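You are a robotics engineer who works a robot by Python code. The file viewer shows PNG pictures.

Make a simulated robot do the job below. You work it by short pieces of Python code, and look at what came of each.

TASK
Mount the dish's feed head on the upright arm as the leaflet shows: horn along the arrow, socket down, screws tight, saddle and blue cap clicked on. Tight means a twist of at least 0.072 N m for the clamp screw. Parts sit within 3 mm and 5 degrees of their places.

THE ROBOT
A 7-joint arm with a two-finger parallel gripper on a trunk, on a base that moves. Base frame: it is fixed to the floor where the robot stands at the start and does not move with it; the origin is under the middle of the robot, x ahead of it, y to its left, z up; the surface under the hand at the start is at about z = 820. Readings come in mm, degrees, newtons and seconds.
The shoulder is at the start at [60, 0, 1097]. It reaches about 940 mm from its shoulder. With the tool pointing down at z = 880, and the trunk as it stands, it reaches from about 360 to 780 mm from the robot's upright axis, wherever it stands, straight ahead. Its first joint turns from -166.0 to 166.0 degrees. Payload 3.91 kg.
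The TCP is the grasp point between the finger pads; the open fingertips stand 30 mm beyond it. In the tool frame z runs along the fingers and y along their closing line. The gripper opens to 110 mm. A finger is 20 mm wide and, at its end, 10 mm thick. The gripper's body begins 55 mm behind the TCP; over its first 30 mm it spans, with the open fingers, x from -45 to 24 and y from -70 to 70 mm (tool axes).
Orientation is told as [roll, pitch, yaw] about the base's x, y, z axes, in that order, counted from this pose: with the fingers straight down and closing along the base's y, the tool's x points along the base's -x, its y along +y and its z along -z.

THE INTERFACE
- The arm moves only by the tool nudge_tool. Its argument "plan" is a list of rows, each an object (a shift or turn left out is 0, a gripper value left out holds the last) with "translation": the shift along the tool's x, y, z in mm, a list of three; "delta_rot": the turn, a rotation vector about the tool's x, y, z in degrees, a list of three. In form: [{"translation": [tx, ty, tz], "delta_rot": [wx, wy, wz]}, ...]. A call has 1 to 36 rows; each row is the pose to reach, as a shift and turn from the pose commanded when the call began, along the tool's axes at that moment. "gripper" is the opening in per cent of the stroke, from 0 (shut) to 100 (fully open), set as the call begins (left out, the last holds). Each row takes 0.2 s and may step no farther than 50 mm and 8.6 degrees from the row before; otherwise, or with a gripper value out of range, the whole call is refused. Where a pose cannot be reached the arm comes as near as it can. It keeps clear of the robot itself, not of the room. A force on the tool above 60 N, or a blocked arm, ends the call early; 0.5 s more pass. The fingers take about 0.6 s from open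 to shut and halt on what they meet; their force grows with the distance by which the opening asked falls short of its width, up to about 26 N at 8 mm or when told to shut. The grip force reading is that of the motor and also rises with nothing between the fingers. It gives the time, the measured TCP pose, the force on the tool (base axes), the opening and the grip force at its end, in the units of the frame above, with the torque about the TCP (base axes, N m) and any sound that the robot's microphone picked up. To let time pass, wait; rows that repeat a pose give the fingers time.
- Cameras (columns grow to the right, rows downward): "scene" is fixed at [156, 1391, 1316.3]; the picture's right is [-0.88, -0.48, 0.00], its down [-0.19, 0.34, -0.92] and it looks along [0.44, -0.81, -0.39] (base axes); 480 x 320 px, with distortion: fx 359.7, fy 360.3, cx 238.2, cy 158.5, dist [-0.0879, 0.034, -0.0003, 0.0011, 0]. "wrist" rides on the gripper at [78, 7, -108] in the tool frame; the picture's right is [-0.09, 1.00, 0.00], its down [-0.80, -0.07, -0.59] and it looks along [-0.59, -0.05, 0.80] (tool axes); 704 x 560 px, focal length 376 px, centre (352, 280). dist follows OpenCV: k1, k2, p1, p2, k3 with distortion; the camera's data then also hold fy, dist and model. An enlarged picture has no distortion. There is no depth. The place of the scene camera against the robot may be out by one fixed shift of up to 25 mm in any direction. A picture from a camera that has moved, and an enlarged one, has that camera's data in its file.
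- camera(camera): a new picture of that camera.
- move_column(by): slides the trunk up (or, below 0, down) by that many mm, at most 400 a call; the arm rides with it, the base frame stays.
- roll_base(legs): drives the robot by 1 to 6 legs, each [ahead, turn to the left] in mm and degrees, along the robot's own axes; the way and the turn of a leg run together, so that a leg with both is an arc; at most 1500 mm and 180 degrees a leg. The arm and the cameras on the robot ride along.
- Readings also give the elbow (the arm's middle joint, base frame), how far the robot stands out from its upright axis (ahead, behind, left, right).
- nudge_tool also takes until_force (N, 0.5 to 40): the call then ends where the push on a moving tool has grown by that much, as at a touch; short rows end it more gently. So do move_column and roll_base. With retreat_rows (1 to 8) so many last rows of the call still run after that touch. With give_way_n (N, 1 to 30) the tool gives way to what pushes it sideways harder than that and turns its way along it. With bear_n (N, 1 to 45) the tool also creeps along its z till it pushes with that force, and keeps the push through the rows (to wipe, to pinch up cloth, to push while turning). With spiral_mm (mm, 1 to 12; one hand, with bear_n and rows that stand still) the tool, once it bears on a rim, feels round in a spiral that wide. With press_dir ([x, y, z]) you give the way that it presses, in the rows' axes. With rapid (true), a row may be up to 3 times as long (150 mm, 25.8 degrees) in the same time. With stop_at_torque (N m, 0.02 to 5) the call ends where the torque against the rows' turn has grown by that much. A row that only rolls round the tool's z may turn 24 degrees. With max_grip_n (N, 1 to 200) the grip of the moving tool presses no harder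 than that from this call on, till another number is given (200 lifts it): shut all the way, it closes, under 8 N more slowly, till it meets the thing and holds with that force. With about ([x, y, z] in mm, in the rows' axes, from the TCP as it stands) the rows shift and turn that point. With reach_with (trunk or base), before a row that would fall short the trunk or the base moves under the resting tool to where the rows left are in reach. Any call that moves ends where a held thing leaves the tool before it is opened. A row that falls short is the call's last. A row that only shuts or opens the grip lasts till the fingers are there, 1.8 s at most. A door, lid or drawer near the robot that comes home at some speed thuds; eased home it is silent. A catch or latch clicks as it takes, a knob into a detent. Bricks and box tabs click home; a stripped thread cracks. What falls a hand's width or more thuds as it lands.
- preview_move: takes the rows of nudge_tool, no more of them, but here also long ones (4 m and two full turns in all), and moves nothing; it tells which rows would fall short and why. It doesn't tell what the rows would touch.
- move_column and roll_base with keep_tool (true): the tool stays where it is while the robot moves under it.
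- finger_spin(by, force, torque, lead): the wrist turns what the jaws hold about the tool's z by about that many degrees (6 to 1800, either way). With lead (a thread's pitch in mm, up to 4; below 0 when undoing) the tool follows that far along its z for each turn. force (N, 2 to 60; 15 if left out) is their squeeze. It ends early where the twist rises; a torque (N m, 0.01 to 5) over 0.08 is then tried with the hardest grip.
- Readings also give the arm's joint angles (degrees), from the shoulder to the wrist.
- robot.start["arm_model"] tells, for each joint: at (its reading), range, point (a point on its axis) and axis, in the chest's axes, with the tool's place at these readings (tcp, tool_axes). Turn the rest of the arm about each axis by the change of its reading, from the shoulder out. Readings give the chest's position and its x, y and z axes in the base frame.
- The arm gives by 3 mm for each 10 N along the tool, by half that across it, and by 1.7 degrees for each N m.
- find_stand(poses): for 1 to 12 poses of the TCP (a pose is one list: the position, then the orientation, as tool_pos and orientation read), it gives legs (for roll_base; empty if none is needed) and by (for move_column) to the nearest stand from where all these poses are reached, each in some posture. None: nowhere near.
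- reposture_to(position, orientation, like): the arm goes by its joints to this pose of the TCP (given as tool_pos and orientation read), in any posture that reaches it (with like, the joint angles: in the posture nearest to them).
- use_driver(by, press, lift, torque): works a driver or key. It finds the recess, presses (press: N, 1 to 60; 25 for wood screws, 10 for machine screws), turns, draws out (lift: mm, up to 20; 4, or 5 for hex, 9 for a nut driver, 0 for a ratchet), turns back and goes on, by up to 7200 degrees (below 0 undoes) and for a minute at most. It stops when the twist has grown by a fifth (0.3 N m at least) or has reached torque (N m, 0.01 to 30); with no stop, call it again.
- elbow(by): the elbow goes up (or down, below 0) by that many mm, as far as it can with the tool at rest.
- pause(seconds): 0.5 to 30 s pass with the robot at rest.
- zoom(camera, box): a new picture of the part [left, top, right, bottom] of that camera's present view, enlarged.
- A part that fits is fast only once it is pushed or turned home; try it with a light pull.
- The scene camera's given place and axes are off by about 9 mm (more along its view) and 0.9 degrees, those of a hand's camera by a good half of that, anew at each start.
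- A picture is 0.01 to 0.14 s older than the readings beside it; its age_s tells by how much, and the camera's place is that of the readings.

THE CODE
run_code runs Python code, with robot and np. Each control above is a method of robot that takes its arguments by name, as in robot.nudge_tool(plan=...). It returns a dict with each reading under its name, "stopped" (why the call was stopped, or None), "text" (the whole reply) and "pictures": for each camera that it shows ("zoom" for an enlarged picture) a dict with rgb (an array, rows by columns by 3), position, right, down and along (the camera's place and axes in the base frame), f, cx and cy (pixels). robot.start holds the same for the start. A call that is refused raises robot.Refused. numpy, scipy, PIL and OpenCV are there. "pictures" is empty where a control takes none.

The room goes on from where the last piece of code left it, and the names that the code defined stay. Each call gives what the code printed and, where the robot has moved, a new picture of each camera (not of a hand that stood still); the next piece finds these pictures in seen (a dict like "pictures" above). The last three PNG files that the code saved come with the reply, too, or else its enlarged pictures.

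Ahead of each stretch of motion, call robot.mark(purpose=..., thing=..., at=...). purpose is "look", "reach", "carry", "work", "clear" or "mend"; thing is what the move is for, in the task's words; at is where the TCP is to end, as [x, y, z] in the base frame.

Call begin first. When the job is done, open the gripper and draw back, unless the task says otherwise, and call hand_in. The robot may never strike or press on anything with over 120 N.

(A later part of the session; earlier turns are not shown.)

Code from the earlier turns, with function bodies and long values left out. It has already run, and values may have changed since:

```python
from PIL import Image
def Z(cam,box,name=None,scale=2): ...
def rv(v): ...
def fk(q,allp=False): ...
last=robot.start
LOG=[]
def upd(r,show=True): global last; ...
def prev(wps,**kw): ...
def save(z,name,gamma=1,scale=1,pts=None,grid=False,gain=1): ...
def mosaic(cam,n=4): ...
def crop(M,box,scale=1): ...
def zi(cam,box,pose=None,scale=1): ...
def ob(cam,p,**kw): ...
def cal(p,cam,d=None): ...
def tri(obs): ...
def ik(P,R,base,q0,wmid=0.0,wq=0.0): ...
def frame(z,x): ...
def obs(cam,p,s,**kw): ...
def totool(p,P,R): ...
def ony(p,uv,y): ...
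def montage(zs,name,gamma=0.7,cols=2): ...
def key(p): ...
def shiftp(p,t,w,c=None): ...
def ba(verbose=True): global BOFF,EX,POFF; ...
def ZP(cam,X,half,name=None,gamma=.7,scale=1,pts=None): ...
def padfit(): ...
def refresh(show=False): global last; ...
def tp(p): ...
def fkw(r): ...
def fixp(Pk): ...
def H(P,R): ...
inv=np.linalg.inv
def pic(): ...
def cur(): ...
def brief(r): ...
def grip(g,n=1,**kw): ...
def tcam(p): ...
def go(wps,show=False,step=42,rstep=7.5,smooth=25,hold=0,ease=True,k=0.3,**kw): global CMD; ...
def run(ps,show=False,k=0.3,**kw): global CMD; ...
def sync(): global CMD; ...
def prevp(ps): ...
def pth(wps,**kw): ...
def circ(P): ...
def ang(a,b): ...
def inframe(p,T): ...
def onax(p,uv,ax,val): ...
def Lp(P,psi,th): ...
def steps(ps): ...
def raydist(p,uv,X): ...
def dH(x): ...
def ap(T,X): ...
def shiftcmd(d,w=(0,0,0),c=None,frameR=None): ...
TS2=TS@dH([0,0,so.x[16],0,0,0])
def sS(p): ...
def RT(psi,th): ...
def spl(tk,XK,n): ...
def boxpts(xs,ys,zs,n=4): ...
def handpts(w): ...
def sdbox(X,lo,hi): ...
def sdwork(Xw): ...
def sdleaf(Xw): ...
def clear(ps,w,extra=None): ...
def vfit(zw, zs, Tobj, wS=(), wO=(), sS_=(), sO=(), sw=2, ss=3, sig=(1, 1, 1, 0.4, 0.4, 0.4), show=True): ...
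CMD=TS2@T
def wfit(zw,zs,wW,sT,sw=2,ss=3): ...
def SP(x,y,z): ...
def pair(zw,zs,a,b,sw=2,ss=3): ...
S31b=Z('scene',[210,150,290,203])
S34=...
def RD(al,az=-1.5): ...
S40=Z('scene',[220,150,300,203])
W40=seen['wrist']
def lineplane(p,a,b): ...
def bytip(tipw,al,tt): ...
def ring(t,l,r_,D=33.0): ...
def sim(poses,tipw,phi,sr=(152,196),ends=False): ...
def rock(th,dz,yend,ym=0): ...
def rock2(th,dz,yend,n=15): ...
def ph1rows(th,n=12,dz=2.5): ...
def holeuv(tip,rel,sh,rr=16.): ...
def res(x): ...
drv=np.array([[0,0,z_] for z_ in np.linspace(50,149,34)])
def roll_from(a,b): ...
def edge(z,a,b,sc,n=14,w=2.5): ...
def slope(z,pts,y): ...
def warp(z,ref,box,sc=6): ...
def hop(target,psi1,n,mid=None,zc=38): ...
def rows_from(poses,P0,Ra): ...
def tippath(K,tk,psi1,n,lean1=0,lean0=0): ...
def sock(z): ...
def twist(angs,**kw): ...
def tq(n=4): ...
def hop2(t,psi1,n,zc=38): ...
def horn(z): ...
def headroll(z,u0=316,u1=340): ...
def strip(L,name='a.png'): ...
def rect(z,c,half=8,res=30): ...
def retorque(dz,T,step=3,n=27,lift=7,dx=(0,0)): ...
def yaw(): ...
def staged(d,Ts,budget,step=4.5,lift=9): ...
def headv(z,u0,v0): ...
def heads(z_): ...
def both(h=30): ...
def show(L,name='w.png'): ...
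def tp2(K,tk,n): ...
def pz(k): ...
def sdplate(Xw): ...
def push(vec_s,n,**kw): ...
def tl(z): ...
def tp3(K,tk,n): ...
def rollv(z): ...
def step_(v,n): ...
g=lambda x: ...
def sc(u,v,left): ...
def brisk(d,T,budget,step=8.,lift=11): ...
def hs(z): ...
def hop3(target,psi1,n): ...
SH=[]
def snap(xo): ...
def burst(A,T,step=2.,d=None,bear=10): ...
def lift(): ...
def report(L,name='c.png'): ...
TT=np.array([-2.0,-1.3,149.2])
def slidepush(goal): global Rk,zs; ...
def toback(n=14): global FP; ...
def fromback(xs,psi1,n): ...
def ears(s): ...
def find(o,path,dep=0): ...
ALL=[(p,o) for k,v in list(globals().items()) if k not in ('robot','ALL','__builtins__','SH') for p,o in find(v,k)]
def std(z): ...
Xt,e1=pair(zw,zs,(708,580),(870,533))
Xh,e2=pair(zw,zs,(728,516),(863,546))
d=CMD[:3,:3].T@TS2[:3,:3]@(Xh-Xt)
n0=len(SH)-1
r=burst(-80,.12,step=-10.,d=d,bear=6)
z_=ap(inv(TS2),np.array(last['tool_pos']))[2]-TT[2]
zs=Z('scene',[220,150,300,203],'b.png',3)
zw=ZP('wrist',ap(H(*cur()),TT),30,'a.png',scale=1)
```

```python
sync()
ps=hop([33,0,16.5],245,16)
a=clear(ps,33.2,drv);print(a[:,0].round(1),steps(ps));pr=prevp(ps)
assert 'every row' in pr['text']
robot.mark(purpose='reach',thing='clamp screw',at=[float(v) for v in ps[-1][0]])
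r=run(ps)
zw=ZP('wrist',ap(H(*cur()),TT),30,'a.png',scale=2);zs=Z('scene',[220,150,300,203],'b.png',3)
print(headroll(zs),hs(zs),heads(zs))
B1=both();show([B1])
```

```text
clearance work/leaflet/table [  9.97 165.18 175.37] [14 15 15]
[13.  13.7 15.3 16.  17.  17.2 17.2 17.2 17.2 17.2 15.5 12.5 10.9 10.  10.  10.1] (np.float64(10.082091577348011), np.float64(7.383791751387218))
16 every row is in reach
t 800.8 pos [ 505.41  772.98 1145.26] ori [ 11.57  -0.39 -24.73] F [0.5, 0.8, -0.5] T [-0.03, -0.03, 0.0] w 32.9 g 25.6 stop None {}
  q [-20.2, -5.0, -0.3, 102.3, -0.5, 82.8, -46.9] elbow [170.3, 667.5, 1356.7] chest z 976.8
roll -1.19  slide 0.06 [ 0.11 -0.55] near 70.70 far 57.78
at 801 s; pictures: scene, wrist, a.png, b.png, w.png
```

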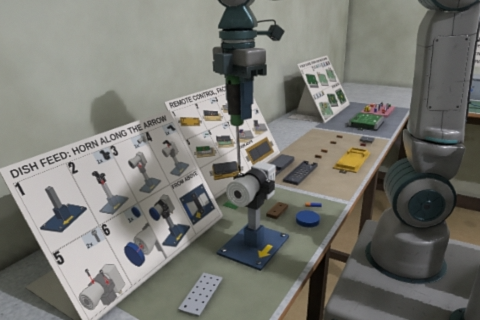

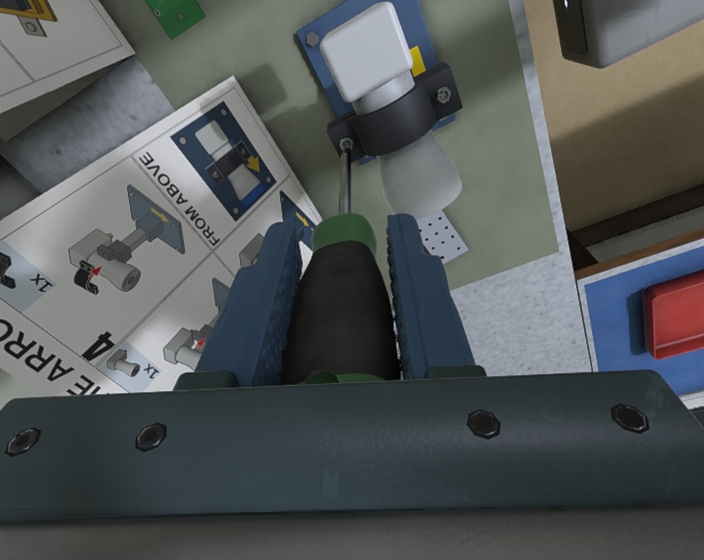

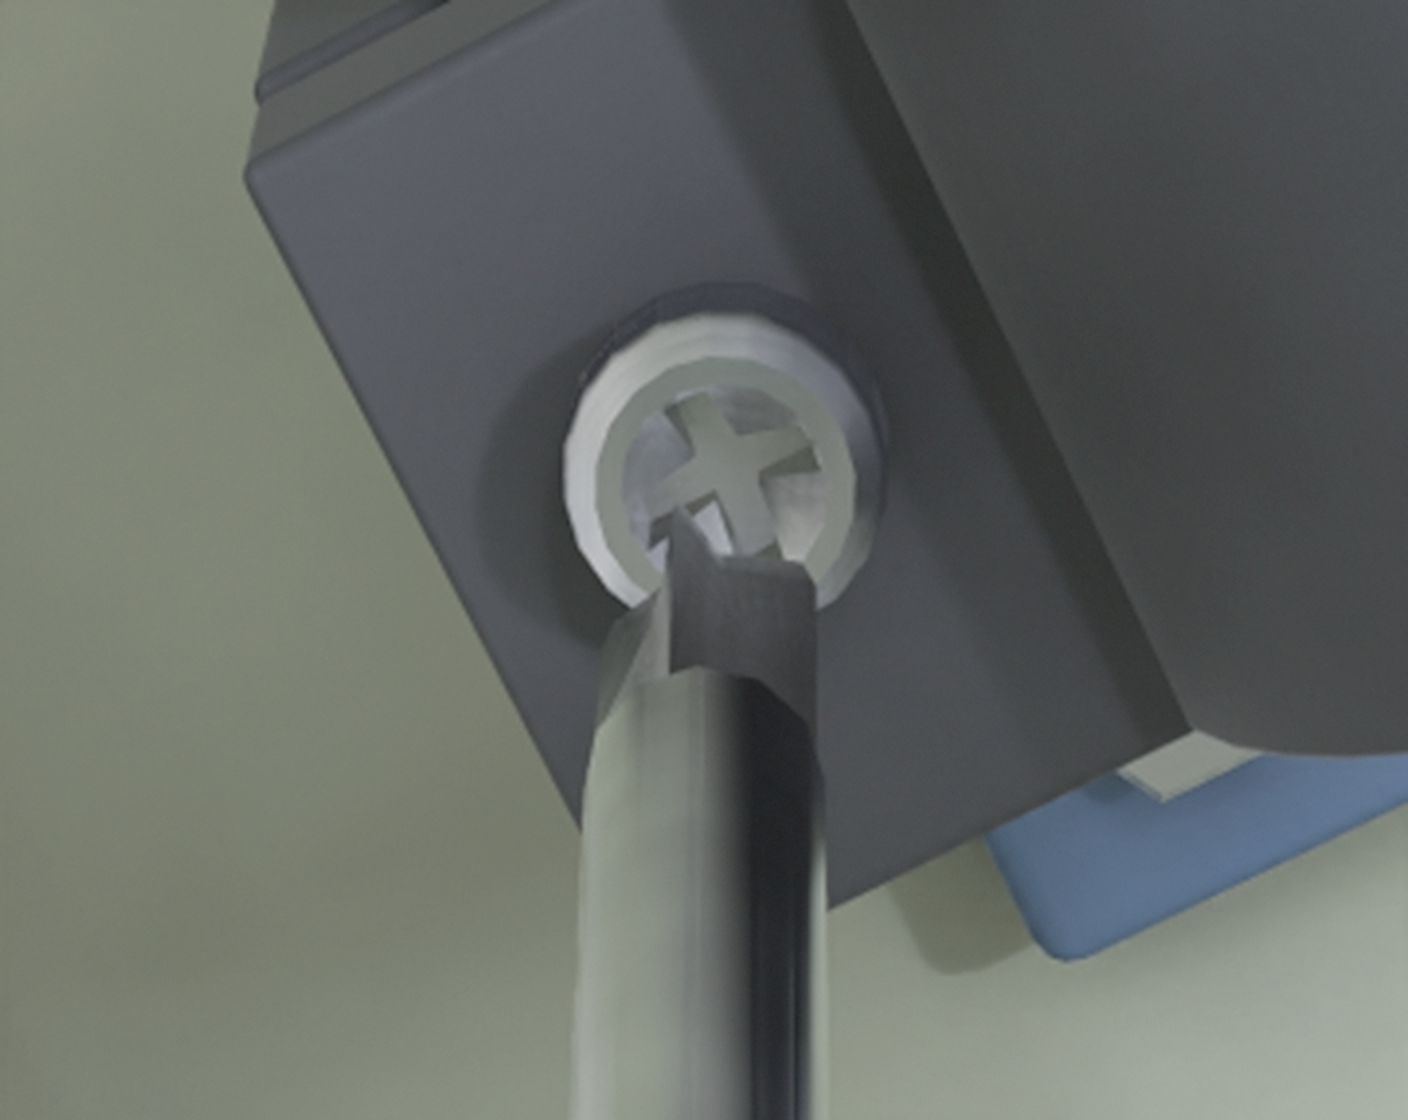

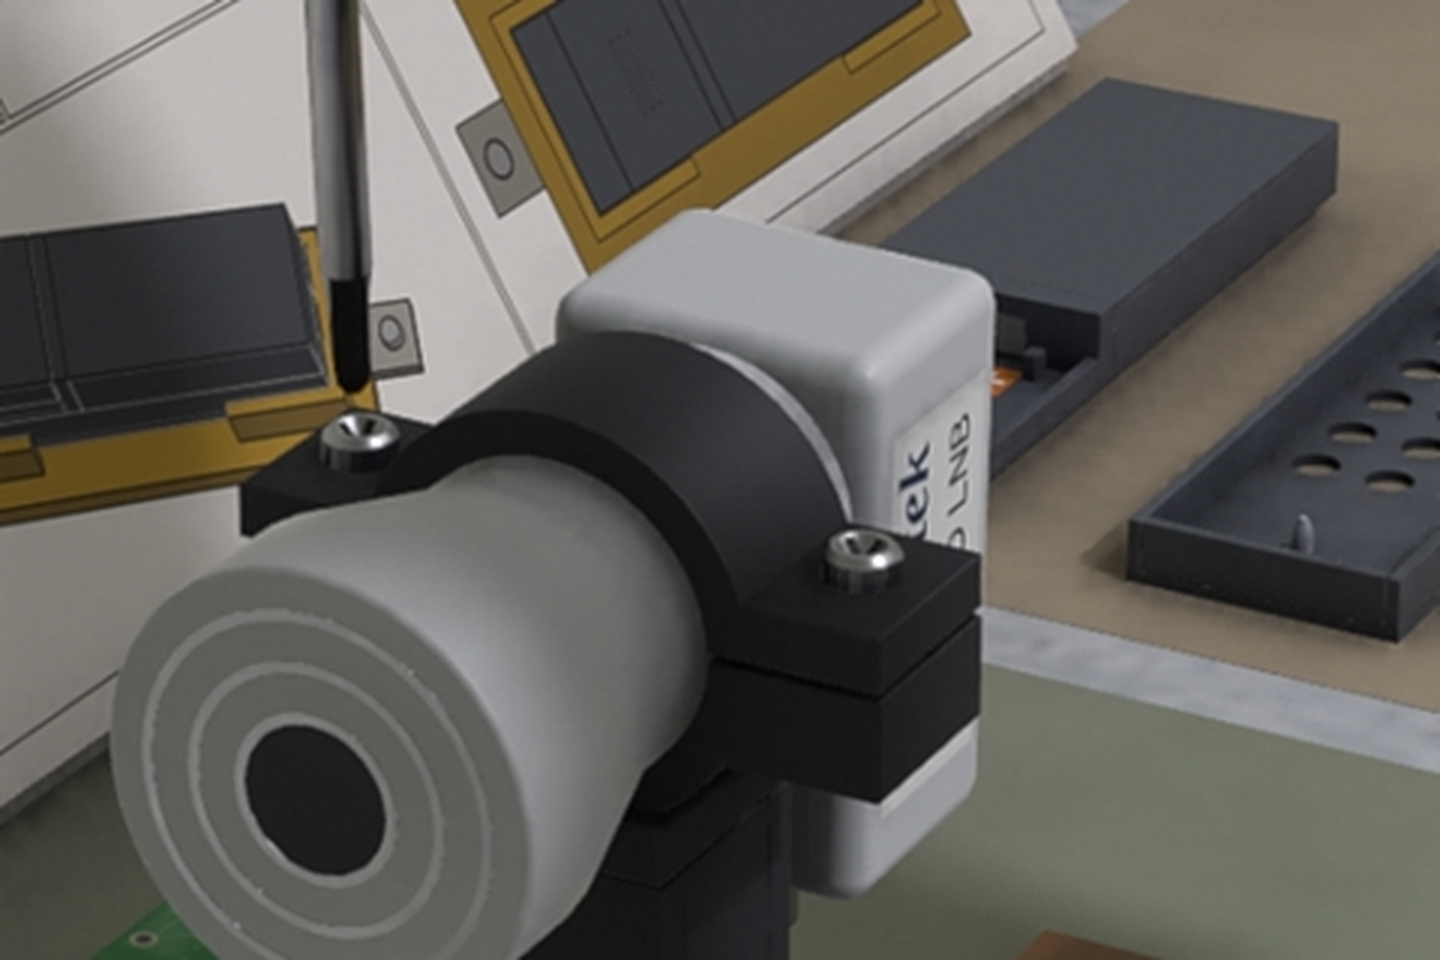

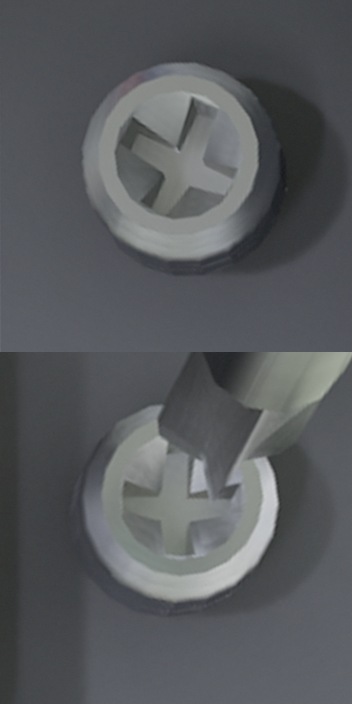

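```python
Xh=pair(zw,zs,(726,478),(360,427));Xt=pair(zw,zs,(712,585),(353,394));print(Xh,Xt)
Xt2=pair(zw,zs,(710,570),(353,394));print(Xt2)
print(ap(inv(TS2),ap(H(*cur()),TT)))
```

```text
(array([32.75,  0.93, 12.46]), array([-0.13,  0.26,  0.05])) (array([33.36,  1.98, 17.08]), array([-0.3 ,  0.56,  0.1 ]))
(array([33.37,  1.7 , 16.93]), array([-0.23,  0.44,  0.08]))
[33.78  1.52 17.39]
at 801 s; pictures: none, as the robot has not moved
```

```python
d=CMD[:3,:3].T@TS2[:3,:3]@np.array([-.6,-.9,-4.5]);print(d)
robot.mark(purpose='work',thing='clamp screw',at=[float(v) for v in cur()[0]+[0,0,-7]])
n0=len(SH)
r=burst(64,.10,d=d);snap(-33)
for i in range(4):
    if r['stopped']: break
    r=burst(36,.10);snap(-33)
report(SH[n0:])
```

```text
[1.05 0.23 4.5 ]
T 0.1 turned 64.1 808.4 [-0.9, 0.6, 6.6] [0.12, 0.06, 0.01]  None q7 16.8
T 0.1 turned 23.0 811.7 [-0.4, 1.2, -0.3] [0.06, 0.0, 0.16] stopped in row 13: t None q7 39.9
808.4 0.8 roll 1.13  slide 0.02 [-0.05 -0.59] near 70.59 far 57.89
811.7 -22.2 roll 1.15  slide -0.23 [-0.06 -0.7 ] near 70.61 far 57.90
at 812 s; pictures: scene, wrist, c.png
```

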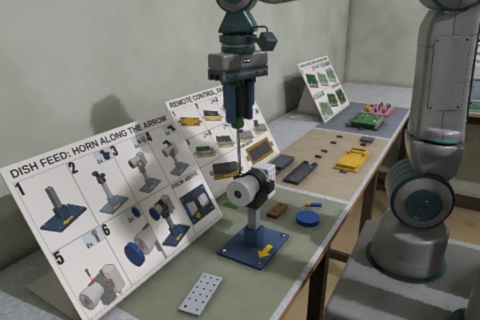

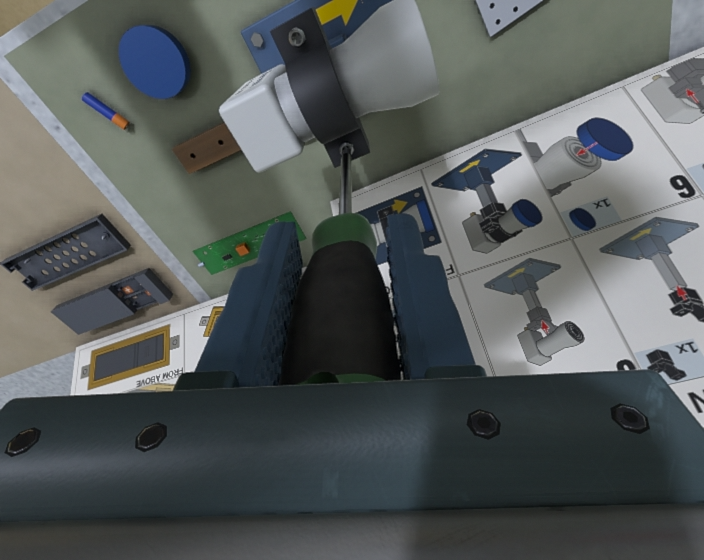

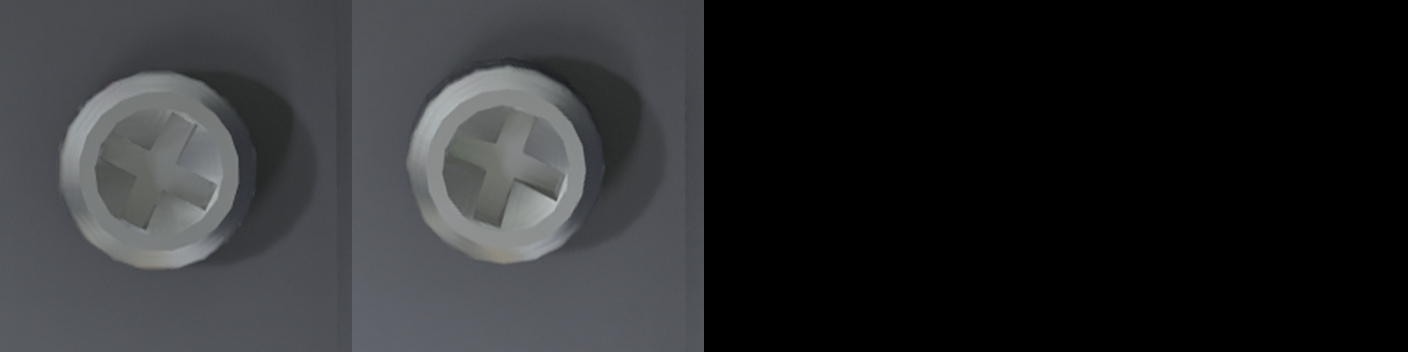

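```python
z1=ZP('wrist',SP(40,0,2),32,'a.png',gamma=.6,scale=2)
z2=Z('scene',[256,176,280,196],'b.png',3)
z3=Z('scene',[220,150,300,203])
im=z3['rgb'].astype(float)/255;im=np.clip(im*3.5,0,1)**.8
Image.fromarray((im*255).astype('uint8')).resize((1440,960),Image.BICUBIC).save('b.png')
print(ap(inv(TS2),np.array(z1['position'])))
```

```text
[-42.15  34.55 265.53]
at 816 s; pictures: a.png, b.png
```

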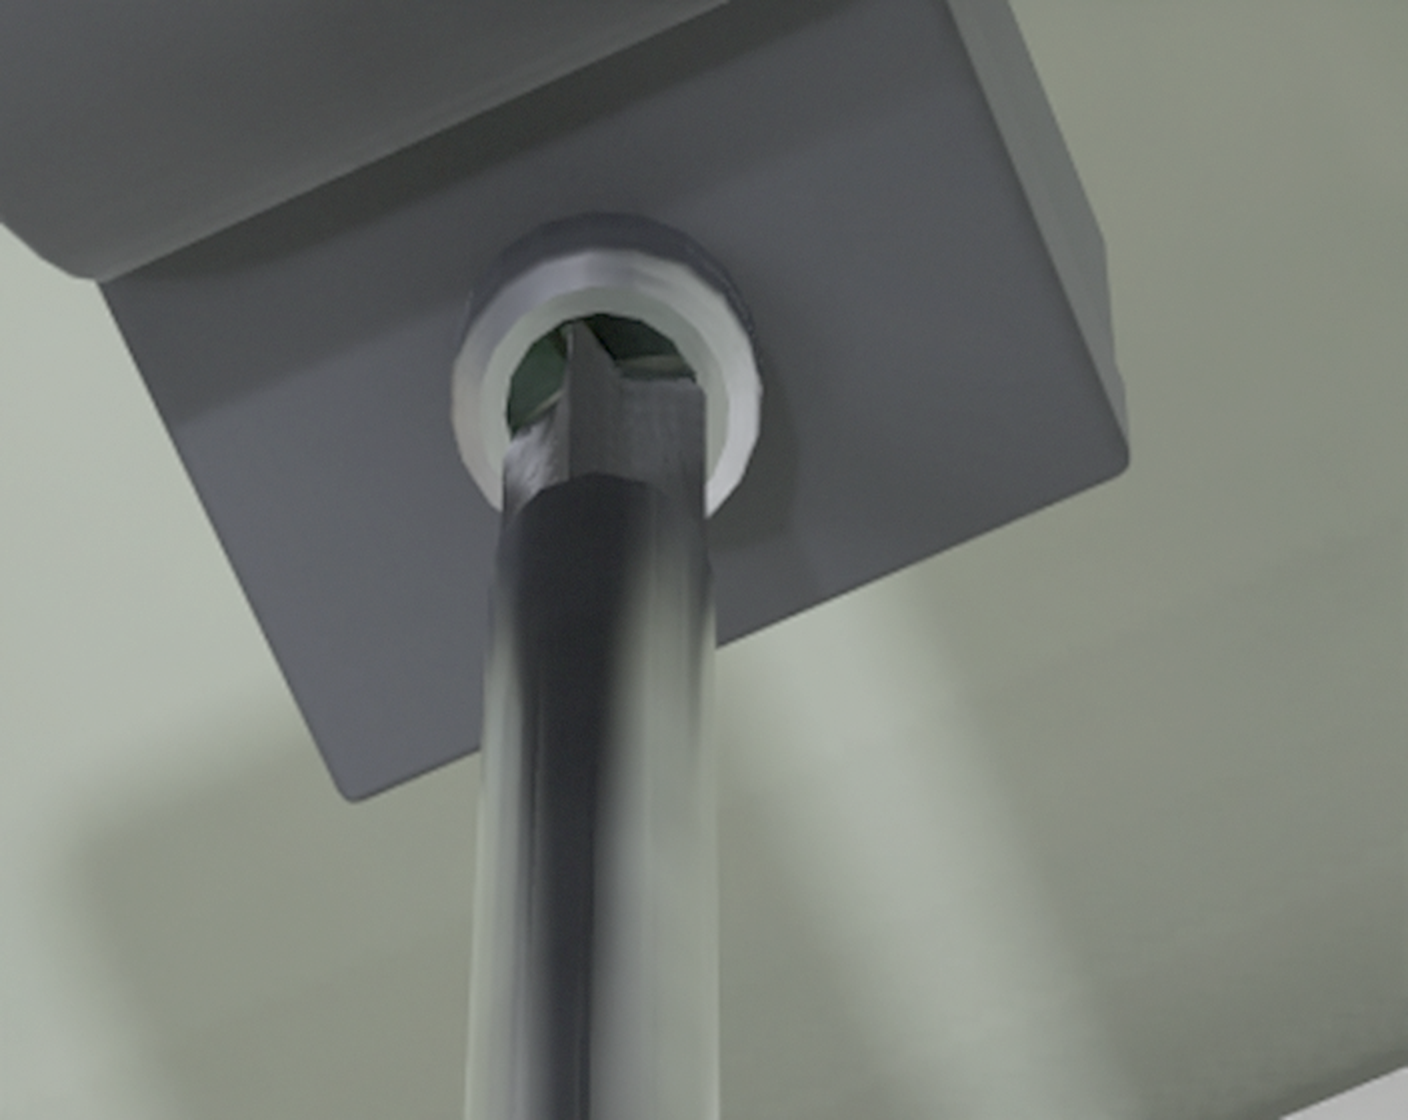

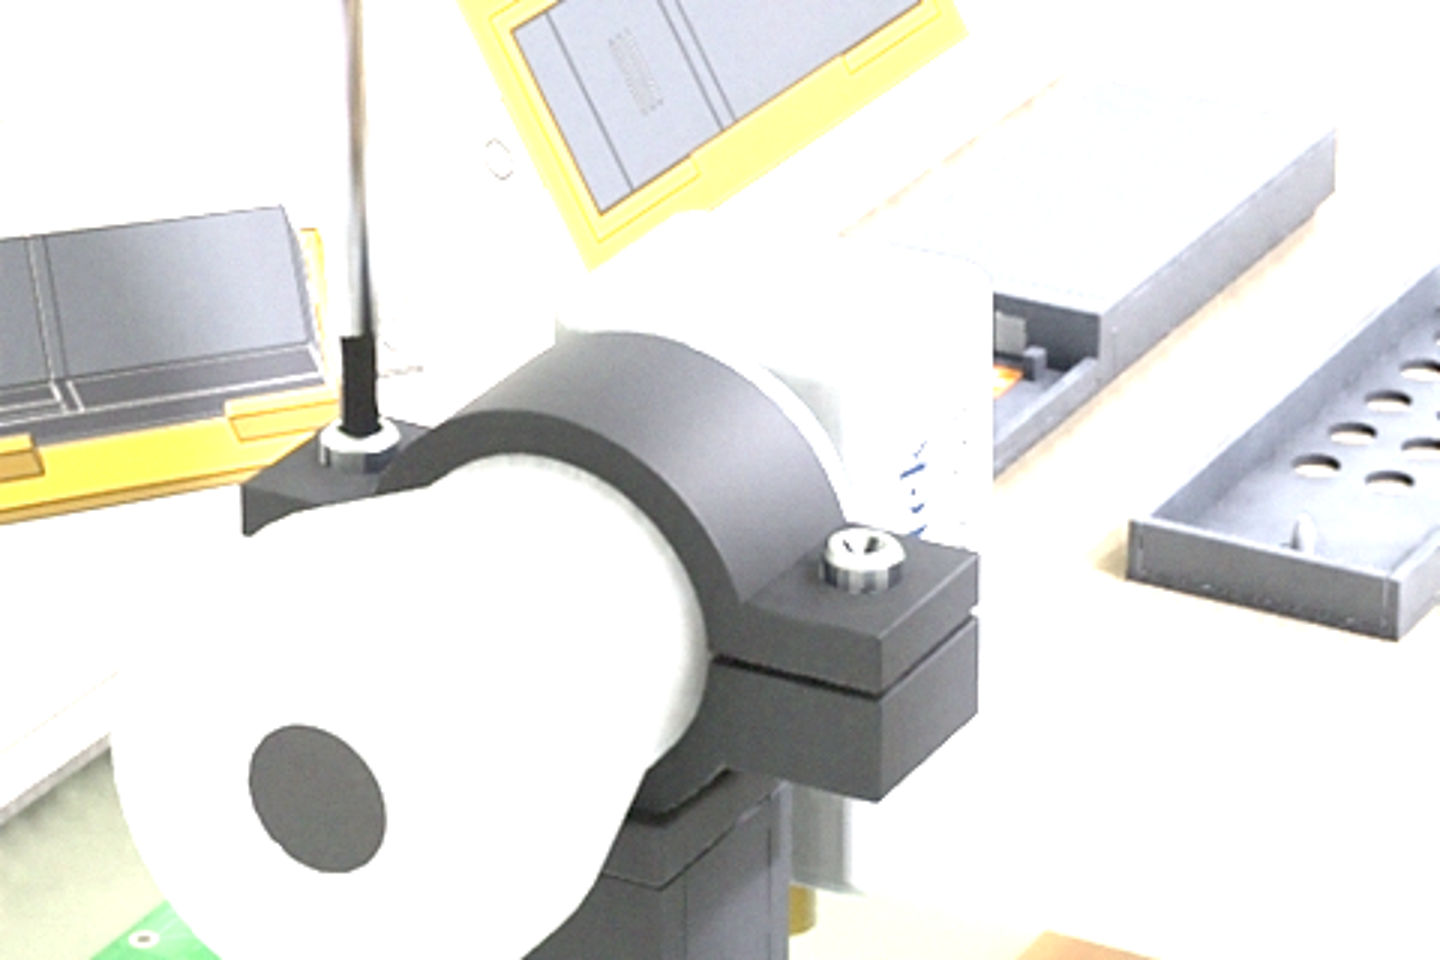

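```python
z=Z('scene',[50,225,140,315],'a.png',2)
z=Z('wrist',[600,40,704,140],'b.png',2)
z=Z('wrist',[420,130,560,270],'c.png',2)
```

```text
at 819 s; pictures: a.png, b.png, c.png
```

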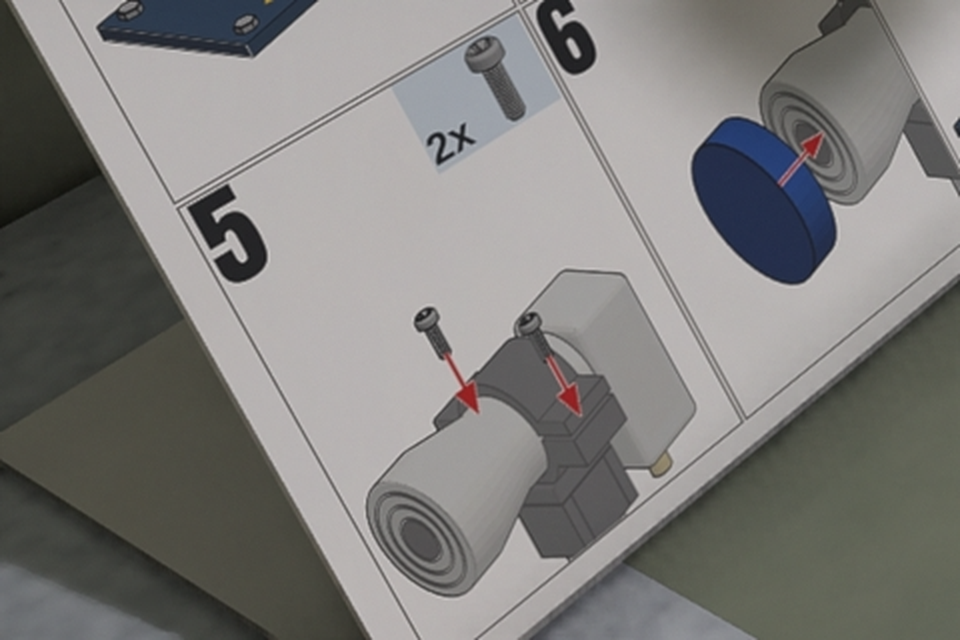

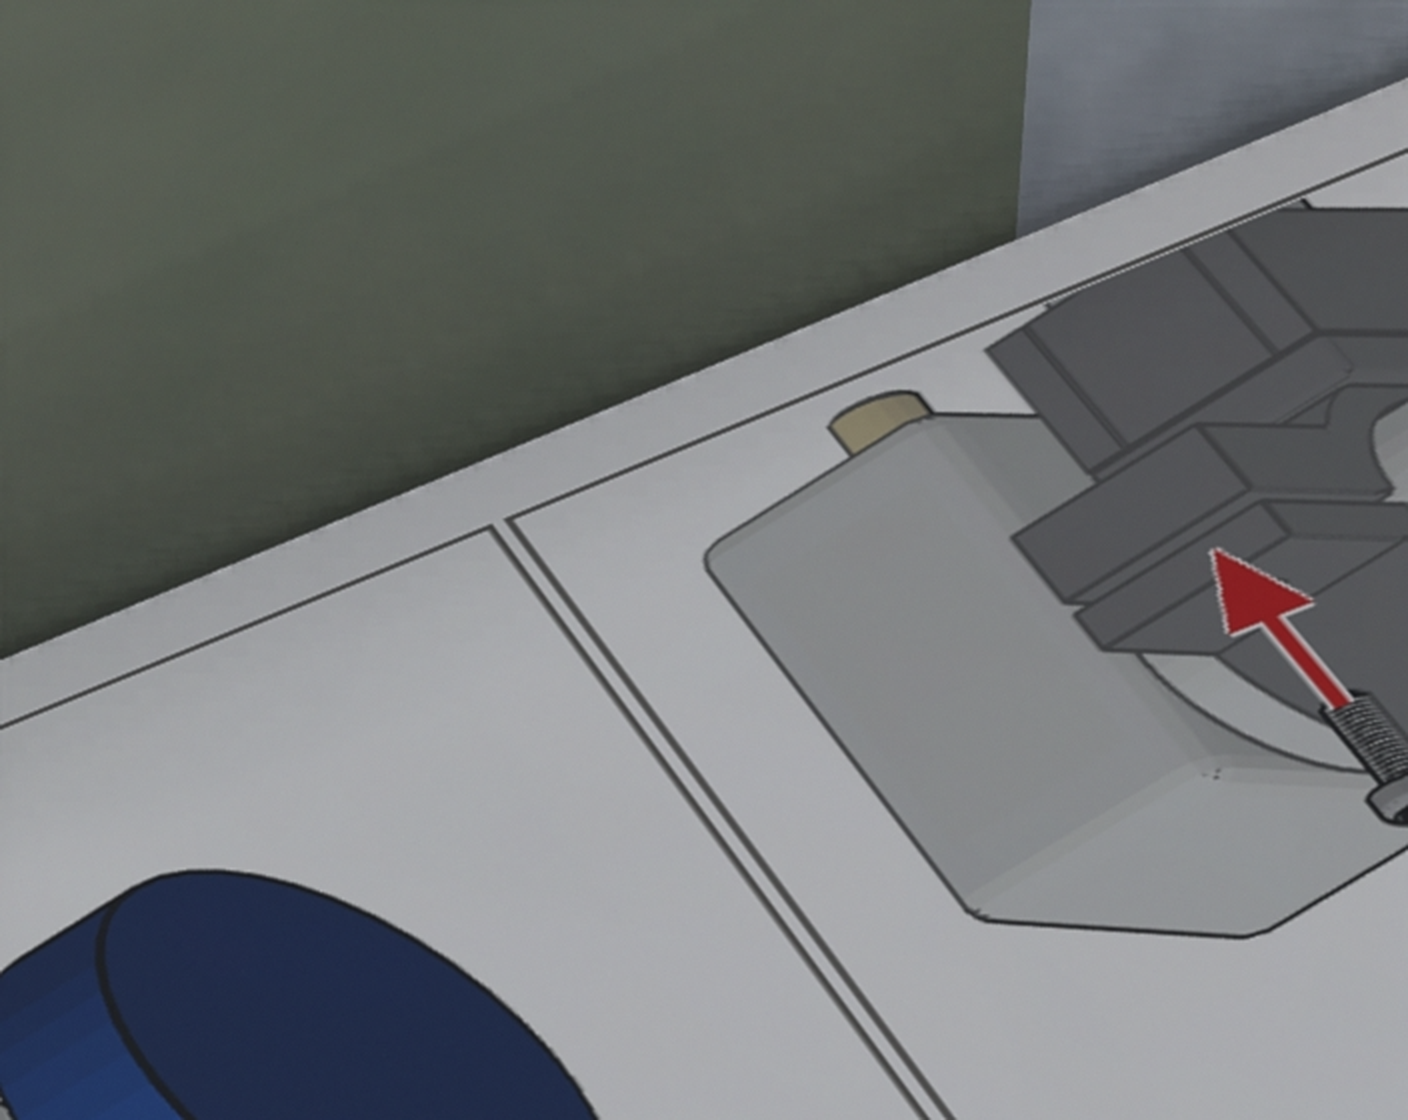

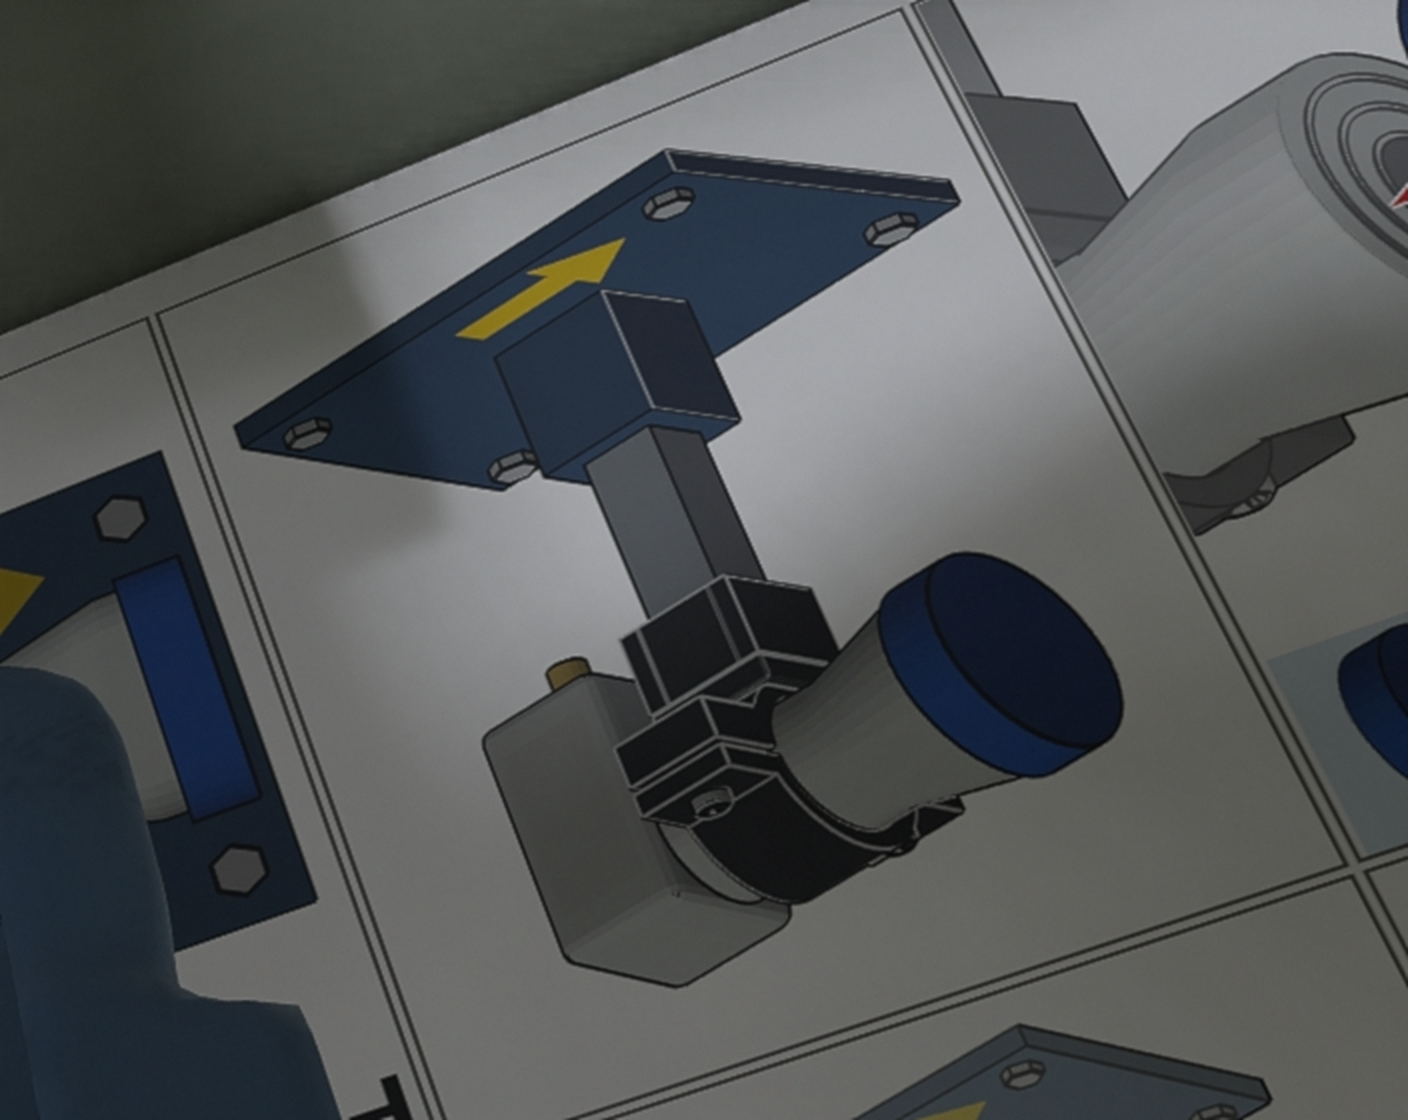

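```python
def ispic(v): return isinstance(v,dict) and 'rgb' in v
for k,v in list(globals().items()):
    if ispic(v): print(k,v['rgb'].shape[:2],np.round(v['position']),round(v['f']))
    elif isinstance(v,(list,tuple)) and len(v) and (any(ispic(x) for x in v) or (isinstance(v[0],(list,tuple)) and any(ispic(x) for x in v[0]))): print('LIST',k,len(v))
    elif isinstance(v,dict) and any(ispic(x) for x in v.values()): print('DICT',k,list(v.keys())[:10])
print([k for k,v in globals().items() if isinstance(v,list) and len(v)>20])
```

```text
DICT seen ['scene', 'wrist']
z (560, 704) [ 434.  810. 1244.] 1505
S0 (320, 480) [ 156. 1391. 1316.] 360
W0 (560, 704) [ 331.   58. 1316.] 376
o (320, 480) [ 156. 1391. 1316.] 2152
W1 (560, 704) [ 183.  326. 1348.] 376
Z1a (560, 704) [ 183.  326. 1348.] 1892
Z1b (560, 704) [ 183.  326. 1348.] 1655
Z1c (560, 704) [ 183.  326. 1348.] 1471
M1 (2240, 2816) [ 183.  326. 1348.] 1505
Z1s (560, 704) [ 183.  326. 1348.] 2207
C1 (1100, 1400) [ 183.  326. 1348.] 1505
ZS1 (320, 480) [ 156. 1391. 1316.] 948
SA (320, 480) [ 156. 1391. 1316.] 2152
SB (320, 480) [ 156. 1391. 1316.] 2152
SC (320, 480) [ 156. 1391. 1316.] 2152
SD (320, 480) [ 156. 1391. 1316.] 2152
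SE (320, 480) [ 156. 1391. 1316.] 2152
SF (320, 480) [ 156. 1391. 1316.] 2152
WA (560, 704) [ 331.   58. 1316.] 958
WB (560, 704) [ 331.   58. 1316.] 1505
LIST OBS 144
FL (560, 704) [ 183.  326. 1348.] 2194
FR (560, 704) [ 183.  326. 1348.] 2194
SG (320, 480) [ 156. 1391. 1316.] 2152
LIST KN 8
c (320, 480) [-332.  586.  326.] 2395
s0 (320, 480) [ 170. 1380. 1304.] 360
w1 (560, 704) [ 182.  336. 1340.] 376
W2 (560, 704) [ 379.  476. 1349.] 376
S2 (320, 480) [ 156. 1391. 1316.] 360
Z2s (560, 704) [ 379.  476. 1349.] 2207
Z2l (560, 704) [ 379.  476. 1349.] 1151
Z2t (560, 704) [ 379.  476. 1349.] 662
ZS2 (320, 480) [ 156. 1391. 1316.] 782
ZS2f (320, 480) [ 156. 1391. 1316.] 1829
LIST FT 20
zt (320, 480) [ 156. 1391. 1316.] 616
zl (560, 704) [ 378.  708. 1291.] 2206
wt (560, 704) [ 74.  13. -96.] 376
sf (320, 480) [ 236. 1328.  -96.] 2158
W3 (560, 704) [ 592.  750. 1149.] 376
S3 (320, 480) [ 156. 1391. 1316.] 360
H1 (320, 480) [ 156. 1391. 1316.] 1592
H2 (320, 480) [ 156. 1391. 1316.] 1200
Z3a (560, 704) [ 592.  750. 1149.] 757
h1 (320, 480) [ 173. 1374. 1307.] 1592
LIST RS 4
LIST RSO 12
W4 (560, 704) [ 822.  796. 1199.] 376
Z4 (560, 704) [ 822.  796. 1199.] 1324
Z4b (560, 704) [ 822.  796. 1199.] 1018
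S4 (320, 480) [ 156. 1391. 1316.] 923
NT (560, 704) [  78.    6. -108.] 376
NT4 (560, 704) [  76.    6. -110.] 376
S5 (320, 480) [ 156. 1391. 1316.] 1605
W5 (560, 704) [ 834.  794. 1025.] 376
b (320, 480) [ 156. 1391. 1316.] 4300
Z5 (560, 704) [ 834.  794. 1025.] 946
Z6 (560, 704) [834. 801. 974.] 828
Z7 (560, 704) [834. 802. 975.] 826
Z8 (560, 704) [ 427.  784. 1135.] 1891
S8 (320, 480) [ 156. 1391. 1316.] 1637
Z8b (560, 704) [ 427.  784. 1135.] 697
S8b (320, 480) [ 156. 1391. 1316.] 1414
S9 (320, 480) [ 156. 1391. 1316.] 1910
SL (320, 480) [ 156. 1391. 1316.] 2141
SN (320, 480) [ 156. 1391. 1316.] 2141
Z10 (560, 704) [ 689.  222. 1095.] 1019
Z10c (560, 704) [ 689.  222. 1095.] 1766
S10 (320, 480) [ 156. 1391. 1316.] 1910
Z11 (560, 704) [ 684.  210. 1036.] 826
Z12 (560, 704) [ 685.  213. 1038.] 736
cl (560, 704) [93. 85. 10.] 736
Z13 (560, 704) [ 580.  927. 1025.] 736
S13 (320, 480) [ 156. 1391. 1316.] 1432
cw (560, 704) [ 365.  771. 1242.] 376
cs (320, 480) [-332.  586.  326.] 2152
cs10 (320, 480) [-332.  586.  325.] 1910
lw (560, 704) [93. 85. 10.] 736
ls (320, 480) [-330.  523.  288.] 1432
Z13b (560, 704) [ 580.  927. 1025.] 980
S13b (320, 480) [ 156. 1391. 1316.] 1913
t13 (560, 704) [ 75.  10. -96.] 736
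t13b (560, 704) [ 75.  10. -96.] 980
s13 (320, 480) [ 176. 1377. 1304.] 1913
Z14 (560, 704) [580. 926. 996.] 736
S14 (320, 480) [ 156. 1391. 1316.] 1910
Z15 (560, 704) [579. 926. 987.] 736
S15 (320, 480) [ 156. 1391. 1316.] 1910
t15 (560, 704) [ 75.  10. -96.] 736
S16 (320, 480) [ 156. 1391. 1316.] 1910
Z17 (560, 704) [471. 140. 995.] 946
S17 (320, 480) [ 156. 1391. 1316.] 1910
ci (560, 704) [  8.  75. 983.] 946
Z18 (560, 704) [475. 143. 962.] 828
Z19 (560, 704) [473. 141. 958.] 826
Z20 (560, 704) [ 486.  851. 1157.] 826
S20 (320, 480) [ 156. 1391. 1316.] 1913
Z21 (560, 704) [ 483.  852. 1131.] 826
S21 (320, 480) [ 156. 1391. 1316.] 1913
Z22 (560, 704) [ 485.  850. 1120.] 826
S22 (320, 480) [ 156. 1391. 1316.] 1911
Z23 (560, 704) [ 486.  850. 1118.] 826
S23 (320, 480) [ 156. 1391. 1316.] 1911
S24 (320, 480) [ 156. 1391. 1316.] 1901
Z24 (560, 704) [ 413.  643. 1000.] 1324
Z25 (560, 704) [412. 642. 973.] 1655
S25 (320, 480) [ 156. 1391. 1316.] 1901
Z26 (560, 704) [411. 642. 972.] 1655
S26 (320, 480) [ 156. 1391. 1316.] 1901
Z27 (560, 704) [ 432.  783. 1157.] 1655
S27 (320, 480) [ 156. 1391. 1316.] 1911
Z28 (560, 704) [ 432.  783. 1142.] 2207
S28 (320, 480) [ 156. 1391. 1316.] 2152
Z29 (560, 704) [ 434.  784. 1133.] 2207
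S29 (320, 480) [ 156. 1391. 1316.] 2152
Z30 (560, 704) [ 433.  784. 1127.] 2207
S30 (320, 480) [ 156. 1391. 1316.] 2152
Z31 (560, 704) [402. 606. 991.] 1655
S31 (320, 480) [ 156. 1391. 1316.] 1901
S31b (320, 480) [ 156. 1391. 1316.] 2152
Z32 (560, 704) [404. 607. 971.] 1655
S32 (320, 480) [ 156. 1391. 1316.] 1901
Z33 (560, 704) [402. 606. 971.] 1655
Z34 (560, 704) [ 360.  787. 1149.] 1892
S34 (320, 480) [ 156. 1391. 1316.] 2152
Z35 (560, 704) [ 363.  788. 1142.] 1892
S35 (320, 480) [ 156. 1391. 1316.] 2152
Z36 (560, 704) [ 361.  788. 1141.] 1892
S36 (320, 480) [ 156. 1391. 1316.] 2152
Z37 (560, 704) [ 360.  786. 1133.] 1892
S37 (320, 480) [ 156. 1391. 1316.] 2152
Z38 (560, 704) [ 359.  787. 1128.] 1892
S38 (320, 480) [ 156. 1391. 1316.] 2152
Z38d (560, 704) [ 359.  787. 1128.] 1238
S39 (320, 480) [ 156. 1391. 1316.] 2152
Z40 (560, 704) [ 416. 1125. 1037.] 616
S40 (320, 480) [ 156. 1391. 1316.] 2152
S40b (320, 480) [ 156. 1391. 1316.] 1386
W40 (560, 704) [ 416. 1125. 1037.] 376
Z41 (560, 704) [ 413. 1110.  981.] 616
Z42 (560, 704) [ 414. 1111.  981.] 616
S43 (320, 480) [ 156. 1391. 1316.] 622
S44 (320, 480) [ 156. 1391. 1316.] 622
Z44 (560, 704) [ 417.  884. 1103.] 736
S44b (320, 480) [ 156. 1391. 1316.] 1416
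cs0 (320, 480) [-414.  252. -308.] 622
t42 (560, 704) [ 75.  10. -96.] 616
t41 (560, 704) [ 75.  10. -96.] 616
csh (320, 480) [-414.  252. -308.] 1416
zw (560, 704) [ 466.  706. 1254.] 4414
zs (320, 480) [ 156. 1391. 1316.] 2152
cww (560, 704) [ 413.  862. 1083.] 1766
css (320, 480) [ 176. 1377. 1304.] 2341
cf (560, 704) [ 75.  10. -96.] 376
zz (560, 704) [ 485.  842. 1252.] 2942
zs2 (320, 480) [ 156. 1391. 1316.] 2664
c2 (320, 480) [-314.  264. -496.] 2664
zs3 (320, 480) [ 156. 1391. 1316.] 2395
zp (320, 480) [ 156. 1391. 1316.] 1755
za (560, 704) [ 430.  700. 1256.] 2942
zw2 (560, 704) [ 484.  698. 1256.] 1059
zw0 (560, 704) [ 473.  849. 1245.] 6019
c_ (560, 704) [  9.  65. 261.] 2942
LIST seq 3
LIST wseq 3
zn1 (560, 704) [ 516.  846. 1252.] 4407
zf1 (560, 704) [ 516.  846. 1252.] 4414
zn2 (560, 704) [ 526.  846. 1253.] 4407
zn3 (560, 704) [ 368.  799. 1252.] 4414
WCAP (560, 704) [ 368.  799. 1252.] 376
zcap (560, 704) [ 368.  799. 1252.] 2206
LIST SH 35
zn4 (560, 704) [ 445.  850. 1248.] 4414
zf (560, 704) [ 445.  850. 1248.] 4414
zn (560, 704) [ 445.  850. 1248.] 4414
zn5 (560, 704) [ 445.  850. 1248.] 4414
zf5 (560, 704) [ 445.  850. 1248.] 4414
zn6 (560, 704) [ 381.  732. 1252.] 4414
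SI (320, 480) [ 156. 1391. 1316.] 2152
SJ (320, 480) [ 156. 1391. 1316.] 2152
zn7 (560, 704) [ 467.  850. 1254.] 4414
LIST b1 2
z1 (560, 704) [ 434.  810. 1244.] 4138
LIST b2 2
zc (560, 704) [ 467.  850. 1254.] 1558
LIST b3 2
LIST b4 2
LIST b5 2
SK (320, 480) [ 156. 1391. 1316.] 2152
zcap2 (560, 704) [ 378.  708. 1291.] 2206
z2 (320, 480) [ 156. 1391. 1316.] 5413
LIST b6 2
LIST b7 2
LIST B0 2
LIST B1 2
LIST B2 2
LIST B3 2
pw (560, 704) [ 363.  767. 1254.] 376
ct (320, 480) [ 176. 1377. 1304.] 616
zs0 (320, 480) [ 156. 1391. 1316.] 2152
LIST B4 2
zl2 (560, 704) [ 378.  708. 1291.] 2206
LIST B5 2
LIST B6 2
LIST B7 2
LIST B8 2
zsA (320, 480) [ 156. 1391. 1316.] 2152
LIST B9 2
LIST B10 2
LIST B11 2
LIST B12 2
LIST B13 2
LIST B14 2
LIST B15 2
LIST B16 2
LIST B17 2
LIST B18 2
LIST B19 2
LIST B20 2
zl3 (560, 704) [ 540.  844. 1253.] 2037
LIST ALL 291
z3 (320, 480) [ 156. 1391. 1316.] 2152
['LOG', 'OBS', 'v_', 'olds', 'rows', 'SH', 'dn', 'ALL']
at 819 s; pictures: none, as the robot has not moved
```

```python
def br(z_,g=3.0): return (np.clip(z_['rgb'].astype(float)/255*g,0,1)**.8*255).astype('uint8')
Image.fromarray(np.vstack([np.hstack([br(S31b),br(S34)]),np.hstack([br(S40),br(z3)])])).resize((1920,1280),Image.BICUBIC).save('a.png')
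print(type(ALL[0]),len(LOG),type(LOG[0]))
print([ (type(x), x if not isinstance(x,dict) else list(x.keys())) for x in (ALL[0] if isinstance(ALL[0],(tuple,list)) else [ALL[0]])])
Image.fromarray(br(W40,1.5)).save('b.png')
```

```text
<class 'tuple'> 214 <class 'dict'>
[(<class 'str'>, "seen['scene']"), (<class 'dict'>, ['position', 'right', 'down', 'along', 'f', 'cx', 'cy', 'fy', 'dist', 'model', 'age_s', 'rgb'])]
at 819 s; pictures: a.png, b.png
```

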